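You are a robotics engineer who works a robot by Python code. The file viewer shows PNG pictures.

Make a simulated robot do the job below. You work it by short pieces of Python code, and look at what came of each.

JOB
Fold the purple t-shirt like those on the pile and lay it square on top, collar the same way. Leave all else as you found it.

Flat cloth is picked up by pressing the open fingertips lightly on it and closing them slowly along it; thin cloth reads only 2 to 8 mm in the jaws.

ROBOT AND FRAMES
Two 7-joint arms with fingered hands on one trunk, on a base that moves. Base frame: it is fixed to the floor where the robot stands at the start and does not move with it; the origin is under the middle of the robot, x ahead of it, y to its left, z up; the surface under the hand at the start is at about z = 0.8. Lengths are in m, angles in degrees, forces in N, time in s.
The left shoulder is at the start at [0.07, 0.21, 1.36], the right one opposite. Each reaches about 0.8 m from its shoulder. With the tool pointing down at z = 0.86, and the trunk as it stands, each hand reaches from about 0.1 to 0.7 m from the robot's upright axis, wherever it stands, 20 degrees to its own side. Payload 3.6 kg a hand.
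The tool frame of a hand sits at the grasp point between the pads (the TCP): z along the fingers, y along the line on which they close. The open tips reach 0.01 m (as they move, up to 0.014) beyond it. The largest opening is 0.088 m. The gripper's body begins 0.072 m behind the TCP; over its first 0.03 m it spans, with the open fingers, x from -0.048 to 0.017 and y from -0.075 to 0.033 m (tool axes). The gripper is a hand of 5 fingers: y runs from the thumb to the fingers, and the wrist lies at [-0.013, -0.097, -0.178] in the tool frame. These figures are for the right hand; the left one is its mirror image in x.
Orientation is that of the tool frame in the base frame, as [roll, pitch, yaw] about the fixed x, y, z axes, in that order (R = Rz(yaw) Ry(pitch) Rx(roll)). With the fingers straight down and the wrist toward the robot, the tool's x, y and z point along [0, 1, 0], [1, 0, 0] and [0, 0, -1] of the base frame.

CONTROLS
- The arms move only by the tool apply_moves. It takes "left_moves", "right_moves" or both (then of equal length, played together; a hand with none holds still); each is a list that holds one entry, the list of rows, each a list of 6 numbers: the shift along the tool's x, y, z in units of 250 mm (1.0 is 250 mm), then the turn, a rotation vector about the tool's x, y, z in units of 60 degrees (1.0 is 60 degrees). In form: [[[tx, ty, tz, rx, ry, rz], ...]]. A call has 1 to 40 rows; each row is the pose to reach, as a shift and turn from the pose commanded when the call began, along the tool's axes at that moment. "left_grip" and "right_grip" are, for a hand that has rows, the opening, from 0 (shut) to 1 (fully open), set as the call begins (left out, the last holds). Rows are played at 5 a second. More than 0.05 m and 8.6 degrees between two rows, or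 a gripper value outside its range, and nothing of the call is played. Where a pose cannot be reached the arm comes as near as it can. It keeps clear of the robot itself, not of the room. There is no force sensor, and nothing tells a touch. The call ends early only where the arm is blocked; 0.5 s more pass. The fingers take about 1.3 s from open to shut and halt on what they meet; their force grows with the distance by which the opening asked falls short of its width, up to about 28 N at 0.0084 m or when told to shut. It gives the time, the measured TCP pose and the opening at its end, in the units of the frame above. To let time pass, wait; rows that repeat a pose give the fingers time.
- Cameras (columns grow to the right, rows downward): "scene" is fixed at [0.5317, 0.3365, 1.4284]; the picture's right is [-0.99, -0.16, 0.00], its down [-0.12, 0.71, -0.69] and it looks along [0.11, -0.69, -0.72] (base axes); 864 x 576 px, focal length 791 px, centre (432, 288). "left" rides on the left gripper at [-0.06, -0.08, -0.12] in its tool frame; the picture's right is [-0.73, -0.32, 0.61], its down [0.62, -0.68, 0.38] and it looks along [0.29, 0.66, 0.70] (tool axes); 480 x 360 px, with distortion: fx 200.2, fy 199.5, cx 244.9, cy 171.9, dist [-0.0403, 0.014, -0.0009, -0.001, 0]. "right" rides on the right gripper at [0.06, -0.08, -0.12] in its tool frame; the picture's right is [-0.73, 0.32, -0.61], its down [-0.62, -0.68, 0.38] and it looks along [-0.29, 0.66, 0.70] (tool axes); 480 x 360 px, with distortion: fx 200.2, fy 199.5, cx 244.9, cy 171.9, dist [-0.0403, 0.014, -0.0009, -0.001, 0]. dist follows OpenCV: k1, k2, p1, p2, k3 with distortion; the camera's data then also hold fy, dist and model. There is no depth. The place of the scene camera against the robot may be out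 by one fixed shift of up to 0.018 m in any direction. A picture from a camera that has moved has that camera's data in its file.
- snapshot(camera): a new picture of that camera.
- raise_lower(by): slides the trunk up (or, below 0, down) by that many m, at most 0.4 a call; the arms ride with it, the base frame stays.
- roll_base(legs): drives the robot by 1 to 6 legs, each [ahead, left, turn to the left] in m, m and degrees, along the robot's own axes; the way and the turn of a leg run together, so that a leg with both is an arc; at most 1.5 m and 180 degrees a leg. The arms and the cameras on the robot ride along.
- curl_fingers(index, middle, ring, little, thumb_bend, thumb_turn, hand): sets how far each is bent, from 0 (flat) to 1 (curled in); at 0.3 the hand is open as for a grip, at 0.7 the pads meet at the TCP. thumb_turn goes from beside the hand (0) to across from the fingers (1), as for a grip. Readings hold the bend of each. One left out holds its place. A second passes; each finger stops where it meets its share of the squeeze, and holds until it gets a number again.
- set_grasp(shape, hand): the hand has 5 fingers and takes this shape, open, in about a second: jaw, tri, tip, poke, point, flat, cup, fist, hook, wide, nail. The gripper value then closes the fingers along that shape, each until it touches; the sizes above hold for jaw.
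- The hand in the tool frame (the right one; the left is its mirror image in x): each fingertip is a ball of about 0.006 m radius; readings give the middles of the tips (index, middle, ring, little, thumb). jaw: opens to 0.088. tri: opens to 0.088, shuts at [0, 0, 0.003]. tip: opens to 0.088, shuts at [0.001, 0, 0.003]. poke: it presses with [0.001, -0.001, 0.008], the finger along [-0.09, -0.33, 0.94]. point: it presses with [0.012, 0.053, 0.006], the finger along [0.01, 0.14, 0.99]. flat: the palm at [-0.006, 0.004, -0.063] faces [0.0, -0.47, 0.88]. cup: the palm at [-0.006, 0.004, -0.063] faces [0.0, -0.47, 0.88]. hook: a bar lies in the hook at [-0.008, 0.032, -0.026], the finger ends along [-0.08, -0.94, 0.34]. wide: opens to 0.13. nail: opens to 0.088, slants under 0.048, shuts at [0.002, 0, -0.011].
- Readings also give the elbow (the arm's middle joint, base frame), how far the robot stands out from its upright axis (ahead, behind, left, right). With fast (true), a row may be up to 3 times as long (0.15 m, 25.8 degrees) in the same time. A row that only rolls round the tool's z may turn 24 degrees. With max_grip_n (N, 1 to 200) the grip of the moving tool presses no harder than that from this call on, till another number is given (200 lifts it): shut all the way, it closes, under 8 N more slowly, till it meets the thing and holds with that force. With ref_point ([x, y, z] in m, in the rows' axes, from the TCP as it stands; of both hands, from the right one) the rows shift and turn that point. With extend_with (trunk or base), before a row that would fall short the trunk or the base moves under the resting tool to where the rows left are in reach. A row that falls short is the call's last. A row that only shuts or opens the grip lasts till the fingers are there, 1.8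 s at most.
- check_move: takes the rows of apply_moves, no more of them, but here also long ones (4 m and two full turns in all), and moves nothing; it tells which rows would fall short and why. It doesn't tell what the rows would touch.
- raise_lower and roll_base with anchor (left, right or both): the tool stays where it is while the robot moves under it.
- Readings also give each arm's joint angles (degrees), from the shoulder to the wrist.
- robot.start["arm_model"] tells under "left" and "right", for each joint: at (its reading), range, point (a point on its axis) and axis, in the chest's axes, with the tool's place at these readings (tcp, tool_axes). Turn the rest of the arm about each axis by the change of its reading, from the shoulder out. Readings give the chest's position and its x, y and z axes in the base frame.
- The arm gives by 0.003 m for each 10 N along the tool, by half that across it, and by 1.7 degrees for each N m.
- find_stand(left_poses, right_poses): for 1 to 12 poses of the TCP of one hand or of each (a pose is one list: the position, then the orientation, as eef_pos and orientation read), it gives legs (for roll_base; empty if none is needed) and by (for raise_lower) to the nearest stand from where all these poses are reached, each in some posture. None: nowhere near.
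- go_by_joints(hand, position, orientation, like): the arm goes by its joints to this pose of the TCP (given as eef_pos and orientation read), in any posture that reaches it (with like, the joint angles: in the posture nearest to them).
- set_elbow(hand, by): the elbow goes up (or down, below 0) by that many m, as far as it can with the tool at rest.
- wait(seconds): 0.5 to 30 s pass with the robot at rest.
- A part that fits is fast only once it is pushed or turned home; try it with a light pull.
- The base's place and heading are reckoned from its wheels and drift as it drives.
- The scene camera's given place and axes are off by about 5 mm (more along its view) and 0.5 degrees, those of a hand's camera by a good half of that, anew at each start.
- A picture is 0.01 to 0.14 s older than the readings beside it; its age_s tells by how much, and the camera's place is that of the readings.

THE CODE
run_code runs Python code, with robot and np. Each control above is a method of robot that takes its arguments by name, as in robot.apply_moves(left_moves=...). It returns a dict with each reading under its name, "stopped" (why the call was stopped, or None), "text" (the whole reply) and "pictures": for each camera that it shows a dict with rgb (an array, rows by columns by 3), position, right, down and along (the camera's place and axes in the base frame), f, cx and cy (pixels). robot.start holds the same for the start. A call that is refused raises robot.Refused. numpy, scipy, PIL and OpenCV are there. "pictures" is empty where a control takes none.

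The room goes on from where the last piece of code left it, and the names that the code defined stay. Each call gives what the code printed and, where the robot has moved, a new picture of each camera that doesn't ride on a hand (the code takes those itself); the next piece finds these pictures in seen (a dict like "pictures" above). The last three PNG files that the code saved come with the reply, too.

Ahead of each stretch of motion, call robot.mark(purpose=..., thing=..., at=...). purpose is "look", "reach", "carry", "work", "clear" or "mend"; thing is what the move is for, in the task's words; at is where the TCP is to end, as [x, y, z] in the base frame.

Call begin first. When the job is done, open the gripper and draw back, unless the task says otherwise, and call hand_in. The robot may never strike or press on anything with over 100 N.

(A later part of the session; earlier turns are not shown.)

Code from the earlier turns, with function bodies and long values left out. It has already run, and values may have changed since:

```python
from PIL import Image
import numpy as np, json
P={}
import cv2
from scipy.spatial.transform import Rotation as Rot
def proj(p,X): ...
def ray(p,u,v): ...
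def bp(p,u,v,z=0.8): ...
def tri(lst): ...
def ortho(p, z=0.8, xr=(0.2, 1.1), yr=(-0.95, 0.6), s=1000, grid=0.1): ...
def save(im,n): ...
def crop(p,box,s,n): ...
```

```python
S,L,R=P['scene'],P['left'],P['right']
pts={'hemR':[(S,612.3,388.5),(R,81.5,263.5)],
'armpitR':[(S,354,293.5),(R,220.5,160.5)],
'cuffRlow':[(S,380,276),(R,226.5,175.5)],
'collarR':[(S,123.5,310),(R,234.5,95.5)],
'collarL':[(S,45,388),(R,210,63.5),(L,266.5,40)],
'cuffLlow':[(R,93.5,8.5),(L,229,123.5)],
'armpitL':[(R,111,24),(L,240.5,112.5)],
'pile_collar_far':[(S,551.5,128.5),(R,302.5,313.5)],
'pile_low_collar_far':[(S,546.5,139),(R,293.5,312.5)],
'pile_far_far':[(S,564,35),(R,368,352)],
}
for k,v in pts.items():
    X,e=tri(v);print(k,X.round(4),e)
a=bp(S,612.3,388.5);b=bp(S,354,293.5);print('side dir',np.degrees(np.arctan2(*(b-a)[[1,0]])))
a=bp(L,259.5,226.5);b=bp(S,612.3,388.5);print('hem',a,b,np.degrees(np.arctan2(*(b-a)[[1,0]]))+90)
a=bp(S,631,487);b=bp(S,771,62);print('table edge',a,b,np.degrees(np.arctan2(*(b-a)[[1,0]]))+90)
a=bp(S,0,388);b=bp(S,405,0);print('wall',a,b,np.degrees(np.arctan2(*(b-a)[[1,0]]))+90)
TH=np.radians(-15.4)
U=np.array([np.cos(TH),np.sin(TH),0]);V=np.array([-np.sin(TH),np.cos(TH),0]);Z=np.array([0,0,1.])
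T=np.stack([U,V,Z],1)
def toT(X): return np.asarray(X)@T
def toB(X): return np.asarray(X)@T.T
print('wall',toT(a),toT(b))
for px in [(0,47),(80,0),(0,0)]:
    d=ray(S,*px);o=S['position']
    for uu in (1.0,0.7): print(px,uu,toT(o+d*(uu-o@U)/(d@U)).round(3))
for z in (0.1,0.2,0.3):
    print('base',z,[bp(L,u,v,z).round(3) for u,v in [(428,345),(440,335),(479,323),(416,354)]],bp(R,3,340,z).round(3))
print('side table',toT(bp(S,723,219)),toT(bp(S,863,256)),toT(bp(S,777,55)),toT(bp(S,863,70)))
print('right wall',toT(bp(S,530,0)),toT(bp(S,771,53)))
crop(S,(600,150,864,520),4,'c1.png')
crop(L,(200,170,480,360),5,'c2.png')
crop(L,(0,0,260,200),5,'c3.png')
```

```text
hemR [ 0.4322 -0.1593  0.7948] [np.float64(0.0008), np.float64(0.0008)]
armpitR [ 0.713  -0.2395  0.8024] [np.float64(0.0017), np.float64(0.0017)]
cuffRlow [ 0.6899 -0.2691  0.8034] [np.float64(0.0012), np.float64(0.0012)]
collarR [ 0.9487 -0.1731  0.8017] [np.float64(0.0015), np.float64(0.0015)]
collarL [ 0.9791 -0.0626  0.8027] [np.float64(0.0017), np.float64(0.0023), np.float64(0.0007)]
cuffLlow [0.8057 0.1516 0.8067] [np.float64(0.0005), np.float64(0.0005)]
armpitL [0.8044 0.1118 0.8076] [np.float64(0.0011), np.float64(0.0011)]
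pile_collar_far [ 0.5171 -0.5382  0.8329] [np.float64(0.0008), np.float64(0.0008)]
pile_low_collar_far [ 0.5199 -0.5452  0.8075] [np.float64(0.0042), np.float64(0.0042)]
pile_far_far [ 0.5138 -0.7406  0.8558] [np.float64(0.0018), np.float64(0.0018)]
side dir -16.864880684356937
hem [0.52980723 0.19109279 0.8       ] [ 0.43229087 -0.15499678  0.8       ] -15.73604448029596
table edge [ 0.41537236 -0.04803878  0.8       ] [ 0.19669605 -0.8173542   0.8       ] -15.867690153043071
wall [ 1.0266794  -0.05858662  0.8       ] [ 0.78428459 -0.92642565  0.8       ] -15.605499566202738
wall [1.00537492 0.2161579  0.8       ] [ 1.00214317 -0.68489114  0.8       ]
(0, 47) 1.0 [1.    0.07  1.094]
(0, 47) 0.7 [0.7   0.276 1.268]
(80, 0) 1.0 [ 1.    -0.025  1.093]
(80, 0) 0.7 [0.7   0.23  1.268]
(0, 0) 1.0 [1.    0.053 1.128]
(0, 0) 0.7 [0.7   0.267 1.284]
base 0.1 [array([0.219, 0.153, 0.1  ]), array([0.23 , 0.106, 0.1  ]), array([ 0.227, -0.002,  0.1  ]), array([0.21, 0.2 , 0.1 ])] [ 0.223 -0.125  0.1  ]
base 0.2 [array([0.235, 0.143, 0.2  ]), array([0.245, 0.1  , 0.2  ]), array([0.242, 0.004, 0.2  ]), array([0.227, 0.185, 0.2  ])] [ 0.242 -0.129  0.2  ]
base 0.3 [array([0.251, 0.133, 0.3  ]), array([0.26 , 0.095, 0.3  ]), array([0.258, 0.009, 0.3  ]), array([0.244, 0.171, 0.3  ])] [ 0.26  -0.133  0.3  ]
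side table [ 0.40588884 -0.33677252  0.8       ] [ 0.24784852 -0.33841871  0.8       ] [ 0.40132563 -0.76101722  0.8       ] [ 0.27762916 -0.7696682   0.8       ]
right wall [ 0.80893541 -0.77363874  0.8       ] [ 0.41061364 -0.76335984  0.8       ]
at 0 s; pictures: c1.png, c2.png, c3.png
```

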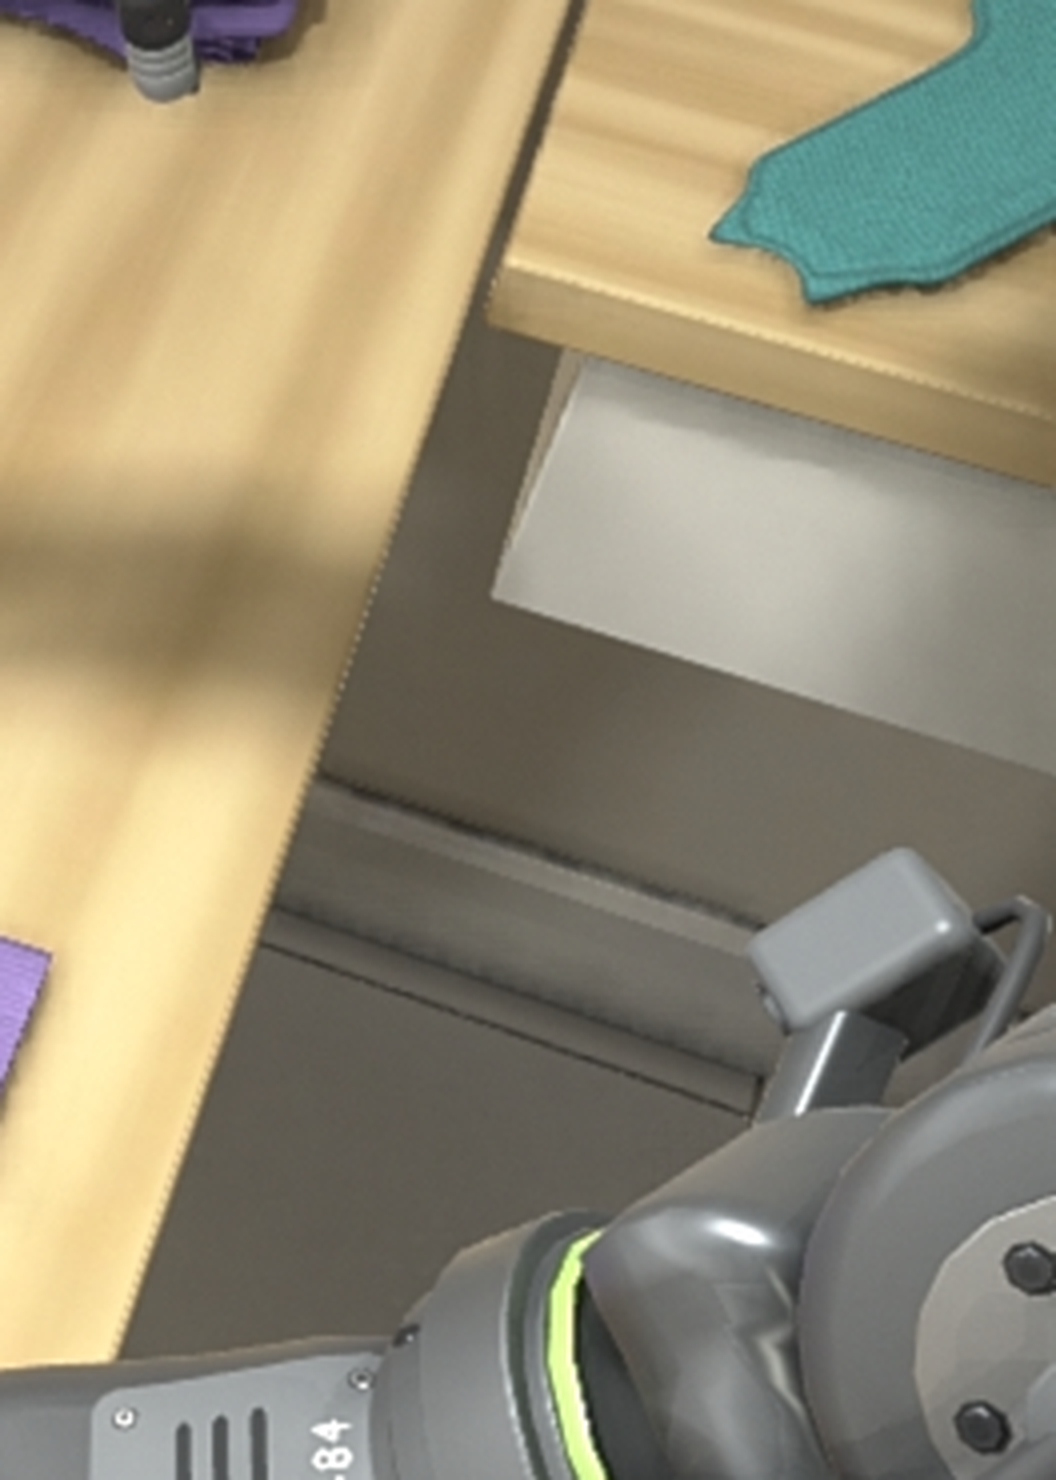

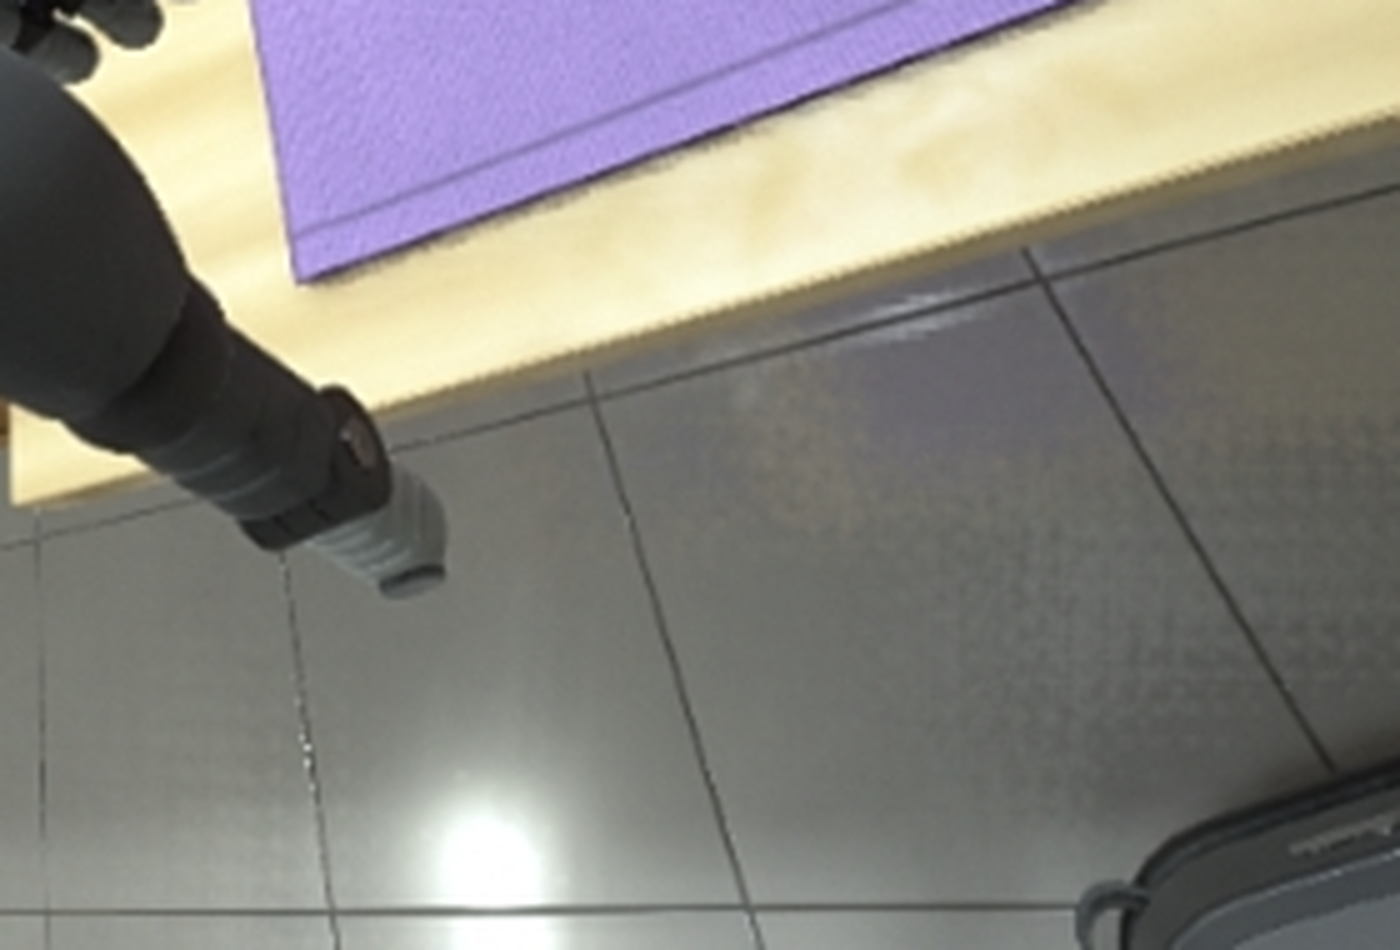

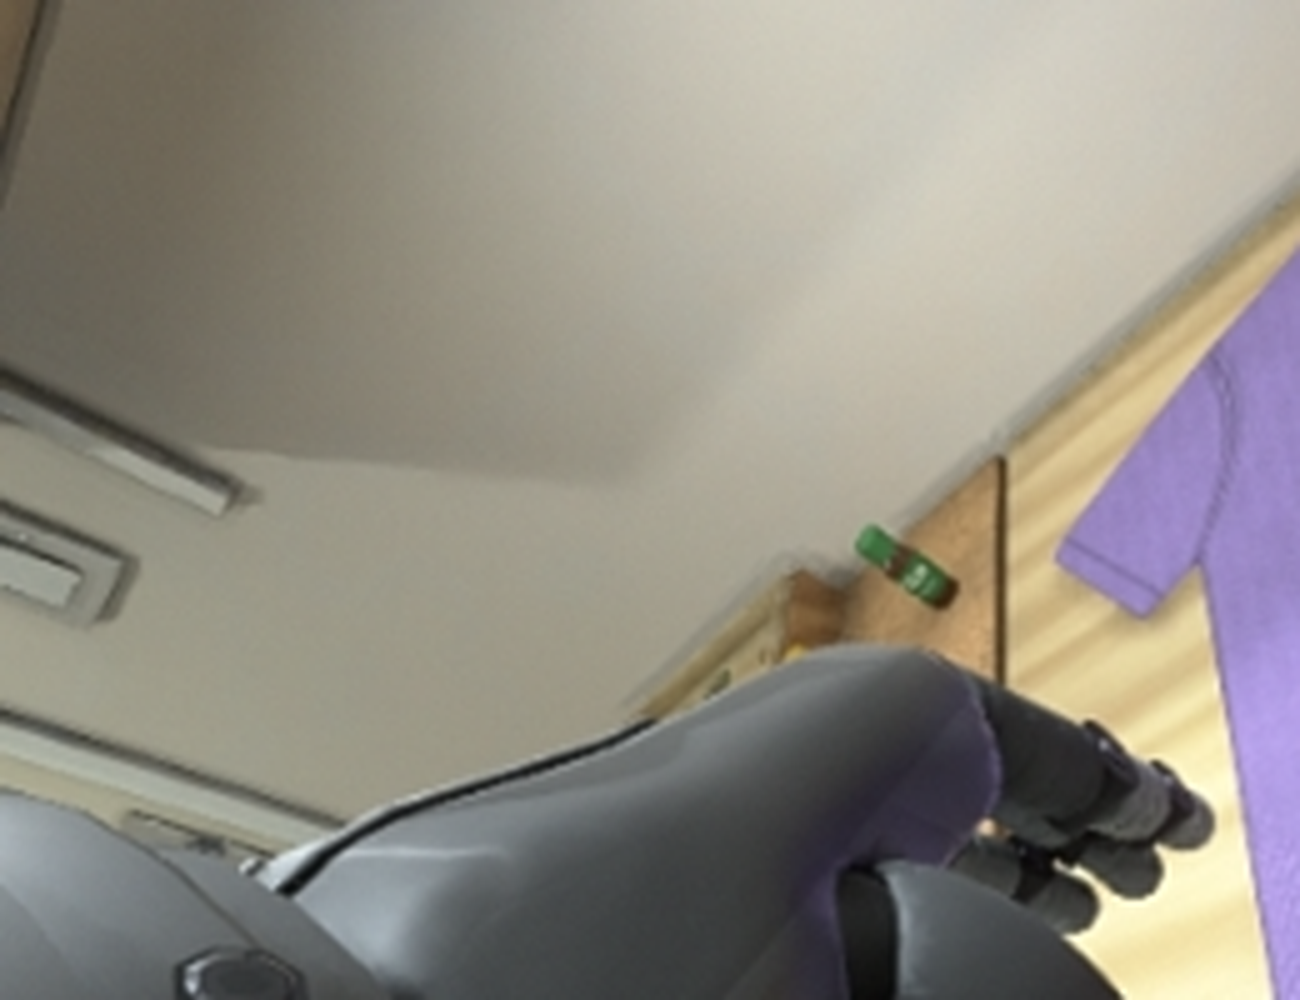

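```python
TH=np.radians(-15.7)
U=np.array([np.cos(TH),np.sin(TH),0]);V=np.array([-np.sin(TH),np.cos(TH),0]);T=np.stack([U,V,Z],1)
for p,px in [(L,(9,0)),(L,(0,35)),(R,(466,0)),(R,(479,23))]:
    d=ray(p,*px);o=p['position']
    print(px,toT(o+d*(1.004-o@U)/(d@U)).round(3))
for k,v in pts.items():
    print(k,[toT(bp(*w,z=0.802)).round(3)[:2] for w in v])
print('hemL',toT(bp(L,259.5,226.5,0.802)),'tipL',toT(bp(L,211.3,111.5,0.802)),'tipR',toT(bp(S,331,217,0.802)))
AM=robot.start['arm_model']
from scipy.optimize import least_squares
def fk(h,q,full=False):
    m=AM[h];Rm=np.eye(3);t=np.zeros(3);pts_=[]
    for i in range(7):
        a=np.array(m['axis'][i]);a/=np.linalg.norm(a);p=np.array(m['point'][i])
        pts_.append(Rm@p+t)
        Ri=Rot.from_rotvec(a*np.radians(q[i]-m['at'][i])).as_matrix()
        t=t+Rm@(p-Ri@p);Rm=Rm@Ri
    X=Rm@np.array(m['tcp'])+t;Rt=Rm@np.array(m['tool_axes']).T
    return (X,Rt,np.array(pts_)) if full else (X,Rt)
print(fk('right',AM['right']['at'],True))
```

```text
(9, 0) [1.004 0.631 1.253]
(0, 35) [1.004 0.74  1.253]
(466, 0) [ 1.004 -0.081  1.249]
(479, 23) [ 1.004 -0.125  1.25 ]
hemR [array([ 0.458, -0.031]), array([ 0.46 , -0.037])]
armpitR [array([ 0.75 , -0.037]), array([ 0.754, -0.038])]
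cuffRlow [array([ 0.736, -0.072]), array([ 0.74 , -0.073])]
collarR [array([0.962, 0.089]), array([0.957, 0.09 ])]
collarL [array([0.962, 0.204]), array([0.957, 0.205]), array([0.962, 0.204])]
cuffLlow [array([0.739, 0.37 ]), array([0.74 , 0.367])]
armpitL [array([0.75 , 0.333]), array([0.75 , 0.328])]
pile_collar_far [array([ 0.656, -0.423]), array([ 0.662, -0.41 ])]
pile_low_collar_far [array([ 0.654, -0.397]), array([ 0.647, -0.385])]
pile_far_far [array([ 0.722, -0.676]), array([ 0.74 , -0.668])]
hemL [0.45758034 0.3261179  0.802     ] tipL [0.83887225 0.42762297 0.802     ] tipR [ 0.83634018 -0.13649988  0.802     ]
(array([ 0.4916, -0.2249, -0.3344]), array([[-5.0e-04,  1.0e+00,  2.9e-03],
       [ 1.0e+00,  5.0e-04,  7.0e-04],
       [ 7.0e-04,  2.9e-03, -1.0e+00]]), array([[ 6.710e-02, -1.417e-01,  4.000e-04],
       [ 6.710e-02, -2.096e-01,  4.000e-04],
       [ 9.190e-02, -2.795e-01, -5.410e-02],
       [ 1.758e-01, -4.305e-01, -1.850e-01],
       [ 2.584e-01, -3.785e-01, -1.875e-01],
       [ 3.942e-01, -2.376e-01, -1.568e-01],
       [ 4.274e-01, -2.376e-01, -2.007e-01]]))
at 0 s; pictures: none, as the robot has not moved
```

```python
def Rz(a): return Rot.from_euler('z',a,degrees=True).as_matrix()
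def Rax(ax,a): return Rot.from_rotvec(np.array(ax,float)/np.linalg.norm(ax)*np.radians(a)).as_matrix()
R0=np.array([[0,1,0],[1,0,0],[0,0,-1.]])
def ori(yaw=0,pitch=0,roll=0):
    # table frame. yaw: direction of tool y (thumb->fingers); pitch>0: tips point forward (along yaw dir); roll>0: tips point to the left of it
    return Rz(yaw)@Rax([0,1,0],-pitch)@Rax([1,0,0],roll)@R0
def fkf(h,q):
    m=AMN[h];Rm=np.eye(3);t=np.zeros(3);ps=[];ax=[]
    for i in range(7):
        a=m['a'][i];p=m['p'][i];ps.append(Rm@p+t);ax.append(Rm@a)
        th=np.radians(q[i]-m['at'][i]);K=m['K'][i]
        Ri=np.eye(3)+np.sin(th)*K+(1-np.cos(th))*K@K
        t=t+Rm@(p-Ri@p);Rm=Rm@Ri
    return Rm@m['tcp']+t,Rm@m['Rt'],np.array(ps),np.array(ax)
AMN={}
for h in AM:
    m=AM[h];a=np.array(m['axis']);a/=np.linalg.norm(a,axis=1)[:,None]
    AMN[h]=dict(a=a,p=np.array(m['point']),at=np.array(m['at']),tcp=np.array(m['tcp']),Rt=Rot.from_matrix(np.array(m['tool_axes']).T).as_matrix(),K=[np.array([[0,-x[2],x[1]],[x[2],0,-x[0]],[-x[1],x[0],0]]) for x in a],lo=np.array(m['range'])[:,0],hi=np.array(m['range'])[:,1])
def ik(h,Xt,Rt,stand,q0=None,marg=3):
    u0,v0,phi,zc=stand
    Rb=Rz(phi);Xc=Rb.T@(np.array(Xt)-[u0,v0,zc]);Rc=Rb.T@Rt
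    m=AMN[h];q=np.array(m['at'] if q0 is None else q0,float);lo=m['lo']+marg;hi=m['hi']-marg
    q=np.clip(q,lo+.01,hi-.01);qs=q.copy()
    def f(q):
        X,Rr,ps,ax=fkf(h,q)
        return np.r_[X-Xc,0.2*Rot.from_matrix(Rr@Rc.T).as_rotvec(),2e-5*(q-qs)]
    def J(q):
        X,Rr,ps,ax=fkf(h,q)
        return np.vstack([np.cross(ax,X-ps).T*np.pi/180,0.2*ax.T*np.pi/180,2e-5*np.eye(7)])
    s=least_squares(f,q,J,bounds=(lo,hi),max_nfev=60)
    X,Rr,ps,ax=fkf(h,s.x)
    return s.x,np.linalg.norm(s.fun[:6]),ps@Rb.T+[u0,v0,zc]
for u0 in (0.1,0.15,0.2):
  for zc in (1.36,1.28,1.2):
    st=(u0,0.146,0,zc);out=[]
    for h,X,o in [('right',(0.81,-0.09,0.808),ori(50)),('right',(0.81,0.04,0.95),ori(50)),('right',(0.81,0.18,0.815),ori(50)),('right',(0.81,0.18,0.815),ori(70)),
                  ('left',(0.48,-0.01,0.808),ori(-80)),('left',(0.48,0.1,0.815),ori(-80,30)),
                  ('right',(0.92,0.07,0.81),ori(0)),('right',(0.92,0.07,0.81),ori(0,15)),('right',(0.48,0.07,0.82),ori(0,30))]:
        q,e,ps=ik(h,X,o,st);out.append(f'{e*1000:4.0f}({q[3]:3.0f},{q[5]:3.0f})')
    print(st,*out)
```

```text
(0.1, 0.146, 0, 1.36)   87( 11,-32)   26( 11,-44)   99( 11,-19)  113( 11,-27)    0( 56,-43)    0( 65,-51)  151( 11,-15)  141( 11,-12)    0( 87,-64)
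(0.1, 0.146, 0, 1.28)   53( 11,-41)    7( 11,-55)   63( 11,-27)   79( 11,-36)    0( 77,-55)    0( 87,-56)  114( 11,-20)   99( 11,-14)    0(108,-67)
(0.1, 0.146, 0, 1.2)   27( 11,-52)    0( 27,-68)   36( 11,-38)   54( 11,-45)    0( 91,-67)    0(104,-52)   85( 11,-28)   66( 11,-18)    0(124,-72)
(0.15, 0.146, 0, 1.36)   53( 11,-36)    0( 35,-54)   63( 11,-22)   78( 11,-29)    0( 68,-41)    0( 75,-55)  112( 11,-17)  101( 11,-12)    0( 91,-70)
(0.15, 0.146, 0, 1.28)   19( 11,-46)    0( 53,-64)   27( 11,-31)   44( 11,-41)    0( 87,-55)    0( 96,-49)   74( 11,-22)   58( 11,-15)    0(111,-72)
(0.15, 0.146, 0, 1.2)    0( 32,-62)    0( 61,-73)    0( 17,-47)   19( 11,-51)    0(100,-68)    0(112,-39)   44( 11,-32)   23( 11,-21)    0(128,-77)
(0.2, 0.146, 0, 1.36)   21( 11,-40)    0( 62,-56)   29( 11,-25)   45( 11,-33)    0( 76,-41)    0( 82,-51)   73( 11,-19)   62( 11,-13)    0( 93,-76)
(0.2, 0.146, 0, 1.28)    0( 40,-56)    0( 74,-65)    0( 32,-42)   10( 11,-46)    0( 94,-56)    0(103,-39)   34( 11,-26)   17( 11,-17)    0(113,-77)
(0.2, 0.146, 0, 1.2)    0( 61,-63)    0( 80,-75)    0( 56,-54)    0( 41,-62)    0(107,-70)    0(120,-10)    5( 11,-38)    0( 41,-38)    0(131,-78)
at 0 s; pictures: none, as the robot has not moved
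```

```python
last=robot.snapshot(camera='scene')
print(last['text'])
def pose(r,h): return np.array(r[h+'_eef_pos']),Rot.from_euler('xyz',r[h+'_orientation'],degrees=True).as_matrix()
def row(p0,Rr0,p,Rr): return list(np.r_[Rr0.T@(np.array(p)-p0)/0.25,np.degrees(Rot.from_matrix(Rr0.T@Rr).as_rotvec())/60])
p0,Rr0=pose(robot.start,'right')
for z in (1.0,0.9,0.8):
    Ro=ori(90,30)
    rows=[row(p0,Rr0,[x,-0.05,z],Ro) for x in np.arange(0.34,0.0,-0.02)]
    r=robot.check_move(right_moves=[rows]);print(z,r['text'][:1500])
```

```text
taken
1.0 every row is in reach
right fingertips at the last pose, as now bent (base frame): [[0.013, -0.007, 1.023], [0.027, -0.005, 1.023], [0.041, -0.007, 1.025], [0.054, -0.016, 1.038], [0.018, -0.093, 0.975]]
0.9 every row is in reach
right fingertips at the last pose, as now bent (base frame): [[0.013, -0.007, 0.923], [0.027, -0.005, 0.923], [0.041, -0.007, 0.925], [0.054, -0.016, 0.938], [0.018, -0.093, 0.875]]
0.8 every row is in reach
right fingertips at the last pose, as now bent (base frame): [[0.013, -0.007, 0.823], [0.027, -0.005, 0.823], [0.041, -0.007, 0.825], [0.054, -0.017, 0.838], [0.018, -0.093, 0.775]]
at 0 s; pictures: scene
```

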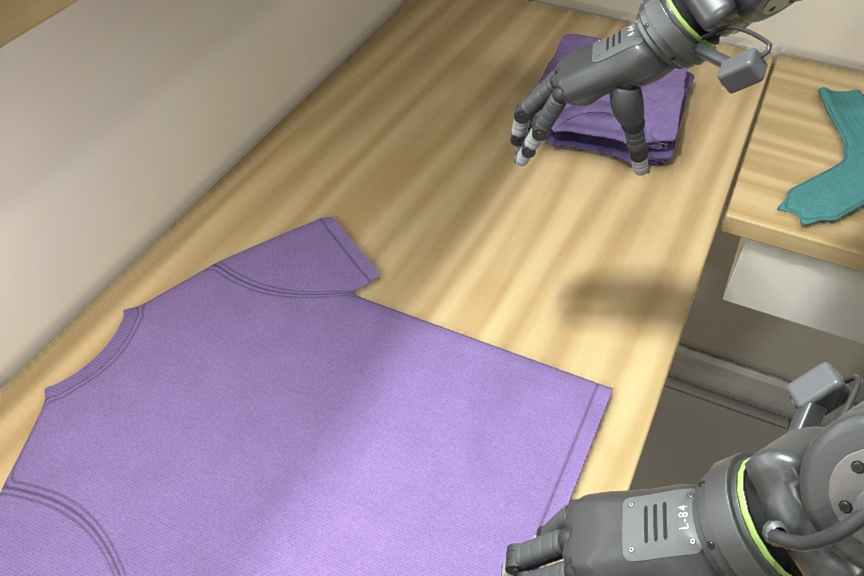

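```python
for z in (1.4,1.3,1.25,1.2,1.1,0.9,0.8):
    Ro=ori(90,30 if z<1.15 else 60)
    xs=np.arange(0.3,-0.22,-0.02)
    rows=[row(p0,Rr0,[x,-0.02,z],Ro) for x in xs]
    r=robot.check_move(right_moves=[rows]);print(z,r['text'][:500].split('right fingertips')[0])
print(r.keys())
```

```text
1.4 right hand would fall short: row 1, 2, 3, 4, 5, 6, 7, 8, 9, 10, 11, 12, 13, 14, 15, 16, 17, 18, 19, 20, 21, 22, 23, 24, 25, 26 (row 1: joint 4 at its end (1 is at the shoulder); short by 0.228 m and 50.0 degrees; another posture of the arm reaches the last pose; with extend_with the robot looks for a place from which the rows are in reach)

1.3 right hand would fall short: row 2, 3, 4, 5, 6, 7, 8, 9, 10, 11, 12, 13, 14, 15, 16, 17, 18, 19, 20, 21, 22, 23, 24, 25, 26 (row 2: joint 4 at its end (1 is at the shoulder); short by 0.013 m and 0.0 degrees; another posture of the arm reaches the last pose; with extend_with the robot looks for a place from which the rows are in reach)

1.25 right hand would fall short: row 3, 4, 5, 6, 7, 8, 9, 10, 11, 12, 13, 14, 15, 16, 17, 18, 19, 20, 21, 22, 23, 24, 25, 26 (row 3: joint 4 at its end (1 is at the shoulder); short by 0.017 m and 0.0 degrees; another posture of the arm reaches the last pose; with extend_with the robot looks for a place from which the rows are in reach)

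1.2 right hand would fall short: row 4, 5, 6, 7, 8, 9, 10, 11, 12, 13, 14, 15, 16, 17, 18, 19, 20, 21, 22, 23, 24, 25, 26 (row 4: joint 4 at its end (1 is at the shoulder); short by 0.006 m and 0.0 degrees; another posture of the arm reaches the last pose; with extend_with the robot looks for a place from which the rows are in reach)

1.1 right hand would fall short: row 4, 5, 6, 7, 8, 9, 10, 11, 12, 13, 14, 15, 16, 17, 18, 19, 20, 21, 22, 23, 24, 25, 26 (row 4: joint 4 at its end (1 is at the shoulder); short by 0.004 m and 0.0 degrees; the last pose is in reach with the trunk moved by -0.4 m; with extend_with the robot looks for a place from which the rows are in reach)

0.9 right hand would fall short: row 18, 19, 20, 21, 22, 23, 24, 25, 26 (row 18: the arm would meet the robot's body; short by 0.005 m and 0.0 degrees; the last pose is in reach with the trunk moved by -0.8 m; with extend_with the robot looks for a place from which the rows are in reach)

0.8 right hand would fall short: row 18, 19, 20, 21, 22, 23, 24, 25, 26 (row 18: the arm would meet the robot's body; short by 0.009 m and 0.0 degrees; no clear posture reaches the last pose from here; it does with the base 0.1 m ahead and 0.0 to the left and the trunk moved by -0.15; with extend_with the robot looks for a place from which the rows are in reach)

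dict_keys(['stopped', 'text', 'right hand would fall short', 'right fingertips at the last pose, as now bent (base frame)', 'pictures'])
at 0 s; pictures: scene
```

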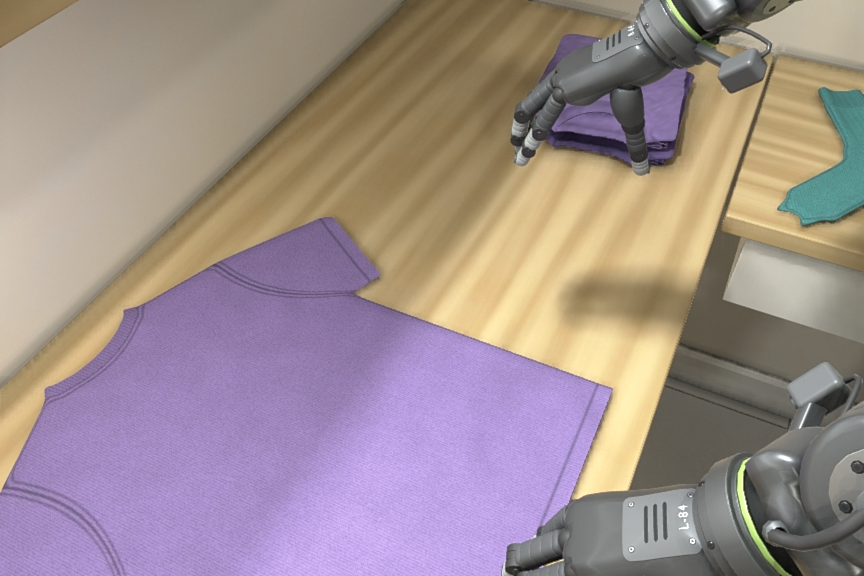

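```python
for u0 in (0.2,0.23,0.26):
  for zc in (1.30,1.26,1.22):
    st=(u0,0.146,0,zc);out=[]
    for h,X,o in [('right',(0.81,-0.09,0.808),ori(55)),('right',(0.81,0.04,0.95),ori(60)),('right',(0.81,0.18,0.815),ori(70)),
                  ('left',(0.48,-0.01,0.808),ori(-80)),('left',(0.48,0.1,0.815),ori(-80,30)),
                  ('right',(0.92,0.07,0.81),ori(15)),('right',(0.72,0.07,1.0),ori(15,25)),('right',(0.48,0.07,0.82),ori(15,30)),('right',(0.48,0.07,0.81),ori(20,0))]:
        q,e,ps=ik(h,X,o,st);out.append(f'{e*1000:3.0f}({q[3]:3.0f},{q[5]:3.0f},{ps[3,2]:.2f})')
    print(st,*out)
```

```text
(0.2, 0.146, 0, 1.3)   0( 20,-56,1.12)   0( 66,-67,1.12)  18( 11,-43,1.15)   0( 90,-52,1.02)   0( 98,-42,1.01)  44( 11,-21,1.15)   0(118,-60,1.06)   0(111,-60,1.05)   0(120,-60,1.04)
(0.2, 0.146, 0, 1.26)   0( 42,-61,1.06)   0( 70,-72,1.09)   3( 12,-50,1.12)   0( 98,-59,0.98)   0(108,-33,0.98)  27( 11,-26,1.12)   0(122,-66,1.04)   0(121,-60,1.02)   0(128,-67,1.01)
(0.2, 0.146, 0, 1.22)   0( 53,-64,1.03)   0( 74,-76,1.06)   0( 35,-59,1.05)   0(104,-66,0.94)   0(116, -8,1.03)  13( 11,-32,1.10)   0(126,-72,1.01)   0(129,-61,0.99)   0(136,-75,0.97)
(0.23, 0.146, 0, 1.3)   0( 45,-57,1.08)   0( 76,-67,1.11)   0( 22,-49,1.12)   0( 94,-53,1.01)   0(102,-37,1.01)  21( 11,-23,1.14)   0(124,-62,1.06)   0(112,-64,1.05)   0(123,-61,1.05)
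(0.23, 0.146, 0, 1.26)   0( 57,-60,1.05)   0( 81,-71,1.08)   0( 42,-56,1.06)   0(101,-60,0.98)   0(111, -5,1.04)   4( 12,-30,1.12)   0(128,-69,1.03)   0(121,-64,1.02)   0(131,-68,1.01)
(0.23, 0.146, 0, 1.22)   0( 65,-63,1.02)   0( 84,-76,1.05)   0( 53,-60,1.02)   0(108,-67,0.94)   0(119,-11,1.01)   0( 34,-43,1.06)   0(132,-75,1.00)   0(130,-65,0.99)   0(138,-75,0.98)
(0.26, 0.146, 0, 1.3)   0( 58,-56,1.07)   0( 86,-66,1.10)   0( 46,-51,1.08)   0( 97,-54,1.01)   0(105,-30,1.02)   0( 19,-29,1.13)   0(129,-64,1.06)   0(112,-68,1.05)   0(124,-62,1.05)
(0.26, 0.146, 0, 1.26)   0( 68,-58,1.04)   0( 90,-71,1.07)   0( 57,-56,1.04)   0(105,-61,0.97)   0(114, -7,1.03)   0( 42,-42,1.07)   0(134,-71,1.03)   0(121,-68,1.03)   0(133,-68,1.02)
(0.26, 0.146, 0, 1.22)   0( 75,-62,1.01)   0( 93,-76,1.04)   0( 65,-60,1.01)   0(111,-69,0.93)   0(122,-13,1.00)   0( 53,-50,1.03)   0(138,-78,1.02)   0(130,-69,0.99)   0(140,-76,0.98)
at 0 s; pictures: none, as the robot has not moved
```

```python
def leg_to(r,u,v,phi):
    x,y,hd=r['robot x, y, heading'];tgt=toB([u,v,0]);th=np.degrees(TH)+phi-hd
    d=Rz(-hd-th/2)@(tgt-[x,y,0]);d/=np.sinc(np.radians(th/2)/np.pi)
    return [float(d[0]),float(d[1]),float(th)]
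robot.mark(purpose='reach',thing='purple t-shirt',at=list(map(float,toB([0.81,-0.09,0.81]))))
lg=leg_to(robot.start,0.25,0.146,0);print(lg)
last=robot.roll_base(legs=[lg]);print(last['text'])
def snap(cs=('scene','left','right')):
    return {c:robot.snapshot(camera=c)['pictures'][c] for c in cs}
def orthoT(p,z=0.802,ur=(0.35,1.05),vr=(-0.8,0.5),s=1200,grid=0.05):
    q=dict(p)
    for k in ('position','right','down','along'): q[k]=toT(p[k])
    return ortho(q,z,ur,vr,s,grid)
P1=snap()
for c in ('left','right'): save(orthoT(P1[c]),f'o_{c}.png')
crop(P1['scene'],(500,10,730,200),6,'c1.png')
```

```text
[0.2697411112608658, 0.11147607842806212, -15.799999999999999]
time: 3.1
left_eef_pos: [0.7574, 0.0591, 0.9647]
left_orientation: [-179.9, -0.1, 74.0]
left_width: 0.0877
left_shape: jaw
left_bend: [0.3, 0.3, 0.3, 0.3, 0.3, 0.97]
left_fingertips: [[-0.0053, 0.0491, 0.0023], [0.009, 0.0501, 0.0034], [0.0233, 0.0497, 0.0003], [0.0357, 0.0482, -0.0156], [0.0003, -0.0494, 0.0008]]
left_joint angles: [13.9, 26.8, -41.0, 114.8, 3.2, -80.2, 47.0]
left_elbow: [0.5305, 0.3503, 1.0918]
right_eef_pos: [0.7001, -0.2763, 1.0218]
right_orientation: [-179.9, -0.1, 74.1]
right_width: 0.0876
right_shape: jaw
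right_bend: [0.3, 0.3, 0.3, 0.3, 0.3, 0.97]
right_fingertips: [[0.0049, 0.0483, 0.0016], [-0.0086, 0.0502, 0.0023], [-0.0231, 0.0497, 0.0005], [-0.0362, 0.0486, -0.0157], [-0.0005, -0.0495, 0.0012]]
right_joint angles: [24.3, 49.4, -39.6, 116.6, 26.8, -73.1, 48.0]
right_elbow: [0.3407, -0.3861, 1.1754]
trunk travel left (down, up): [-0.896, 0.044]
robot x, y, heading: [0.2857, 0.0747, -16.1]
stands out: [0.56, 0.267, 0.404, 0.51]
chest position: [0.2876, 0.0746, 1.3597]
chest axes: [[0.9617, -0.274, -0.002], [0.274, 0.9617, 0.0006], [0.0017, -0.0011, 1.0]]
at 3 s; pictures: scene, o_left.png, o_right.png, c1.png
```

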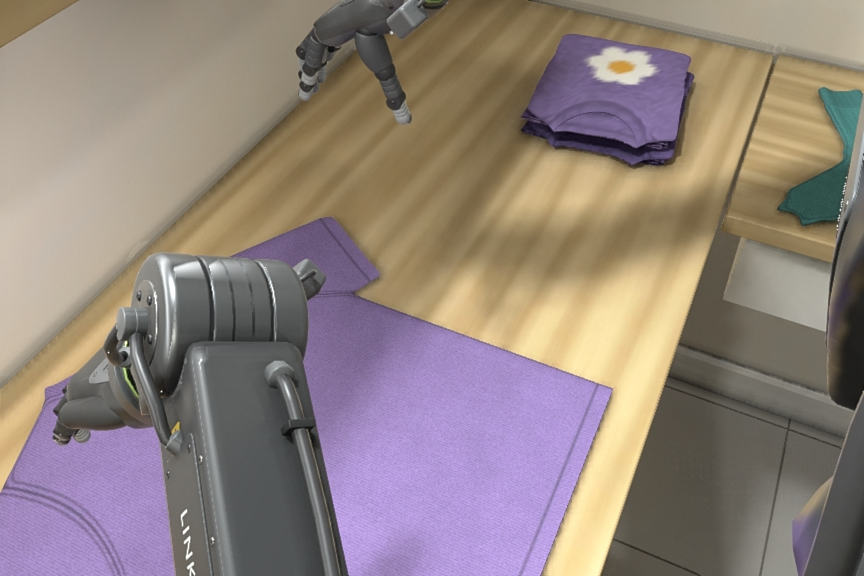

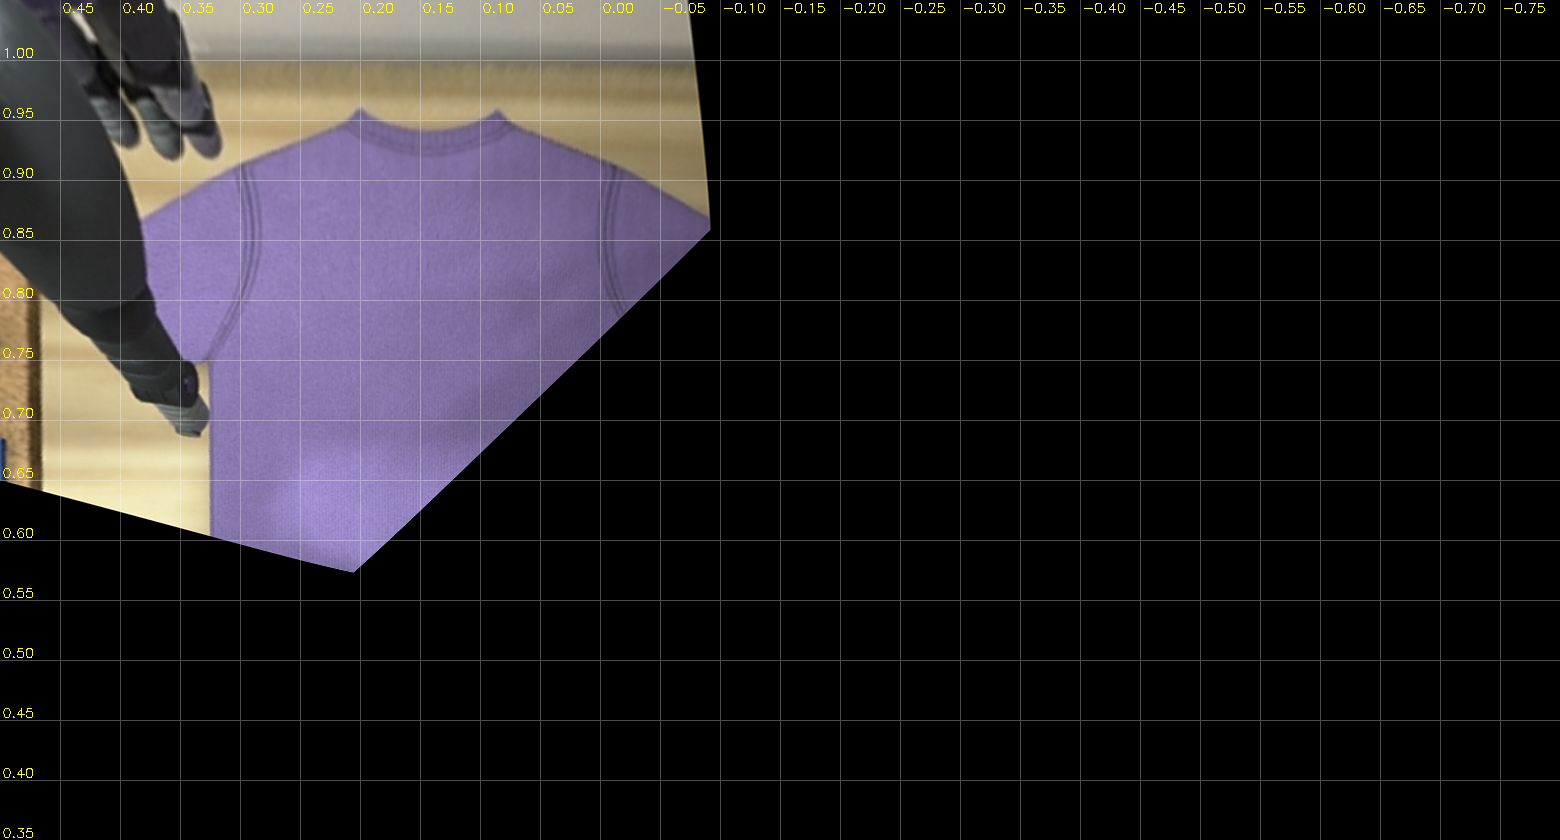

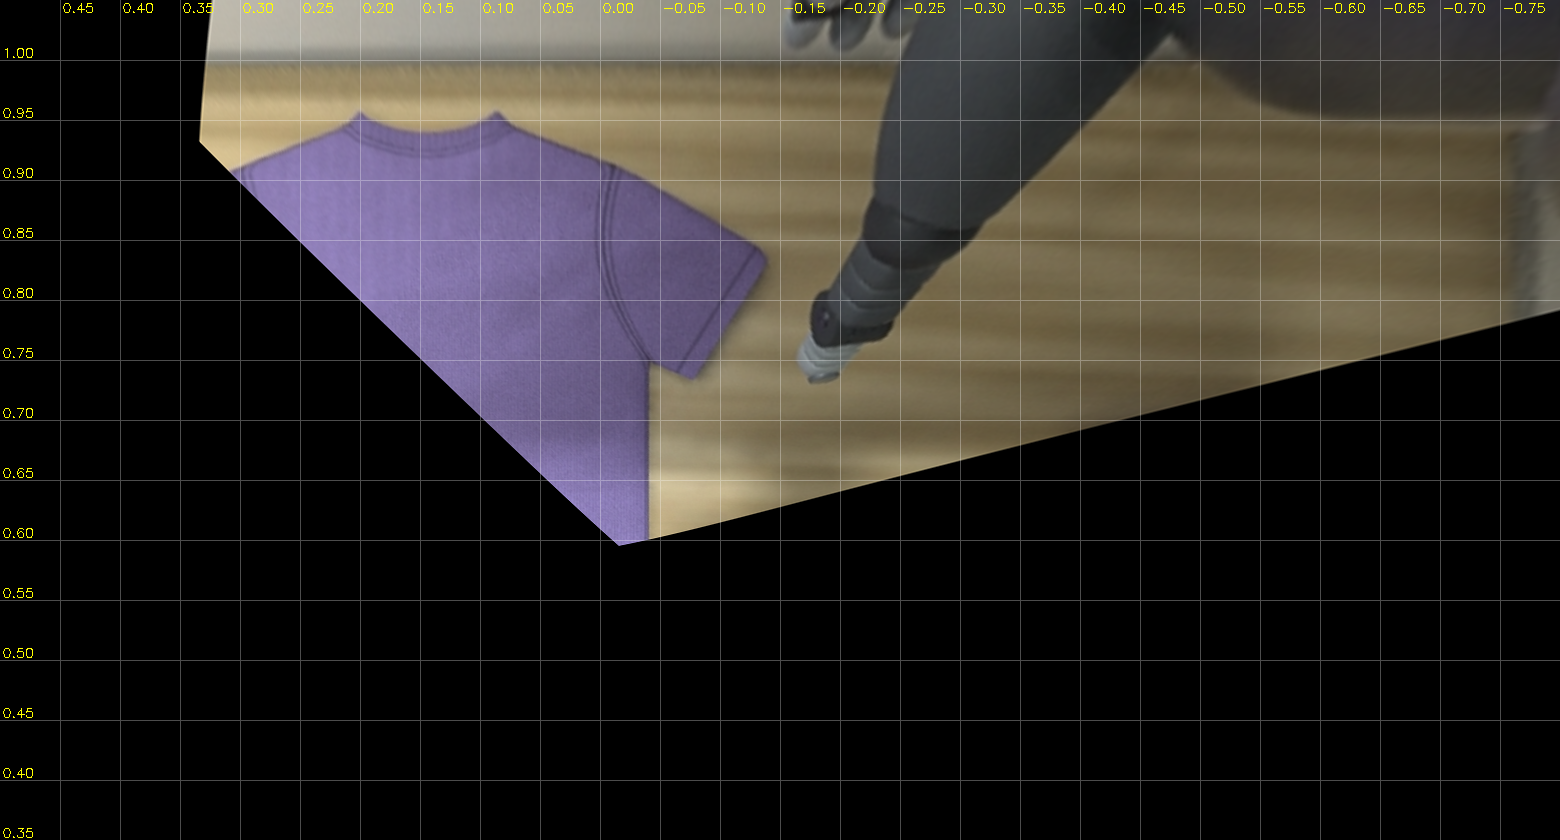

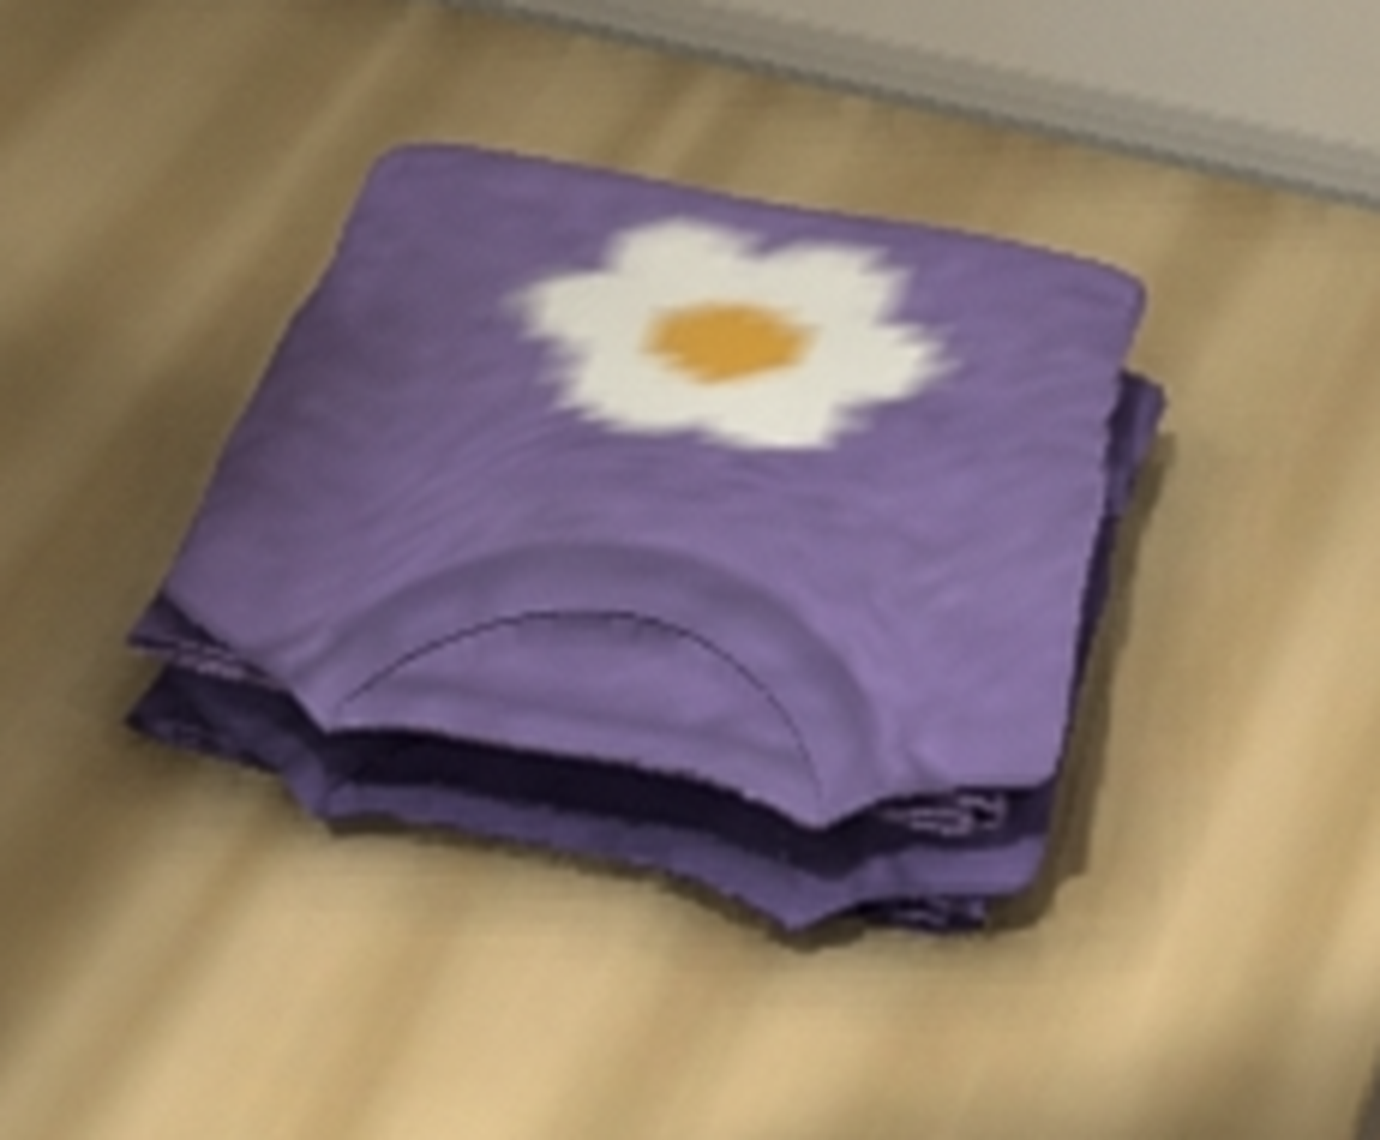

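```python
S1=P1['scene']
for z in (0.825,0.835,0.845):
    print(z,[toT(bp(S1,500+a/6-0.5,10+b/6-0.5,z)).round(3)[:2].tolist() for a,b in [(390,148),(1145,280),(1055,783),(163,595),(330,730),(822,828)]])
print('low',[toT(bp(S1,500+a/6-0.5,10+b/6-0.5,0.808)).round(3)[:2].tolist() for a,b in [(1165,395),(1030,890),(127,718),(322,818),(797,930)]])
save(orthoT(S1,0.836,(0.42,0.78),(-0.72,-0.3),3000,0.02),'c1.png')
save(orthoT(P1['left'],0.802,(0.6,1.02),(-0.15,0.45),2500,0.02),'o_left.png')
save(orthoT(P1['right'],0.802,(0.6,1.02),(-0.2,0.4),2500,0.02),'o_right.png')
```

```text
0.825 [[0.711, -0.637], [0.521, -0.653], [0.494, -0.434], [0.693, -0.421], [0.642, -0.387], [0.535, -0.397]]
0.835 [[0.706, -0.618], [0.52, -0.634], [0.492, -0.419], [0.688, -0.406], [0.638, -0.372], [0.533, -0.382]]
0.845 [[0.701, -0.6], [0.518, -0.615], [0.491, -0.404], [0.684, -0.391], [0.634, -0.358], [0.531, -0.368]]
low [[0.508, -0.631], [0.492, -0.418], [0.691, -0.396], [0.639, -0.378], [0.533, -0.383]]
at 3 s; pictures: c1.png, o_left.png, o_right.png
```

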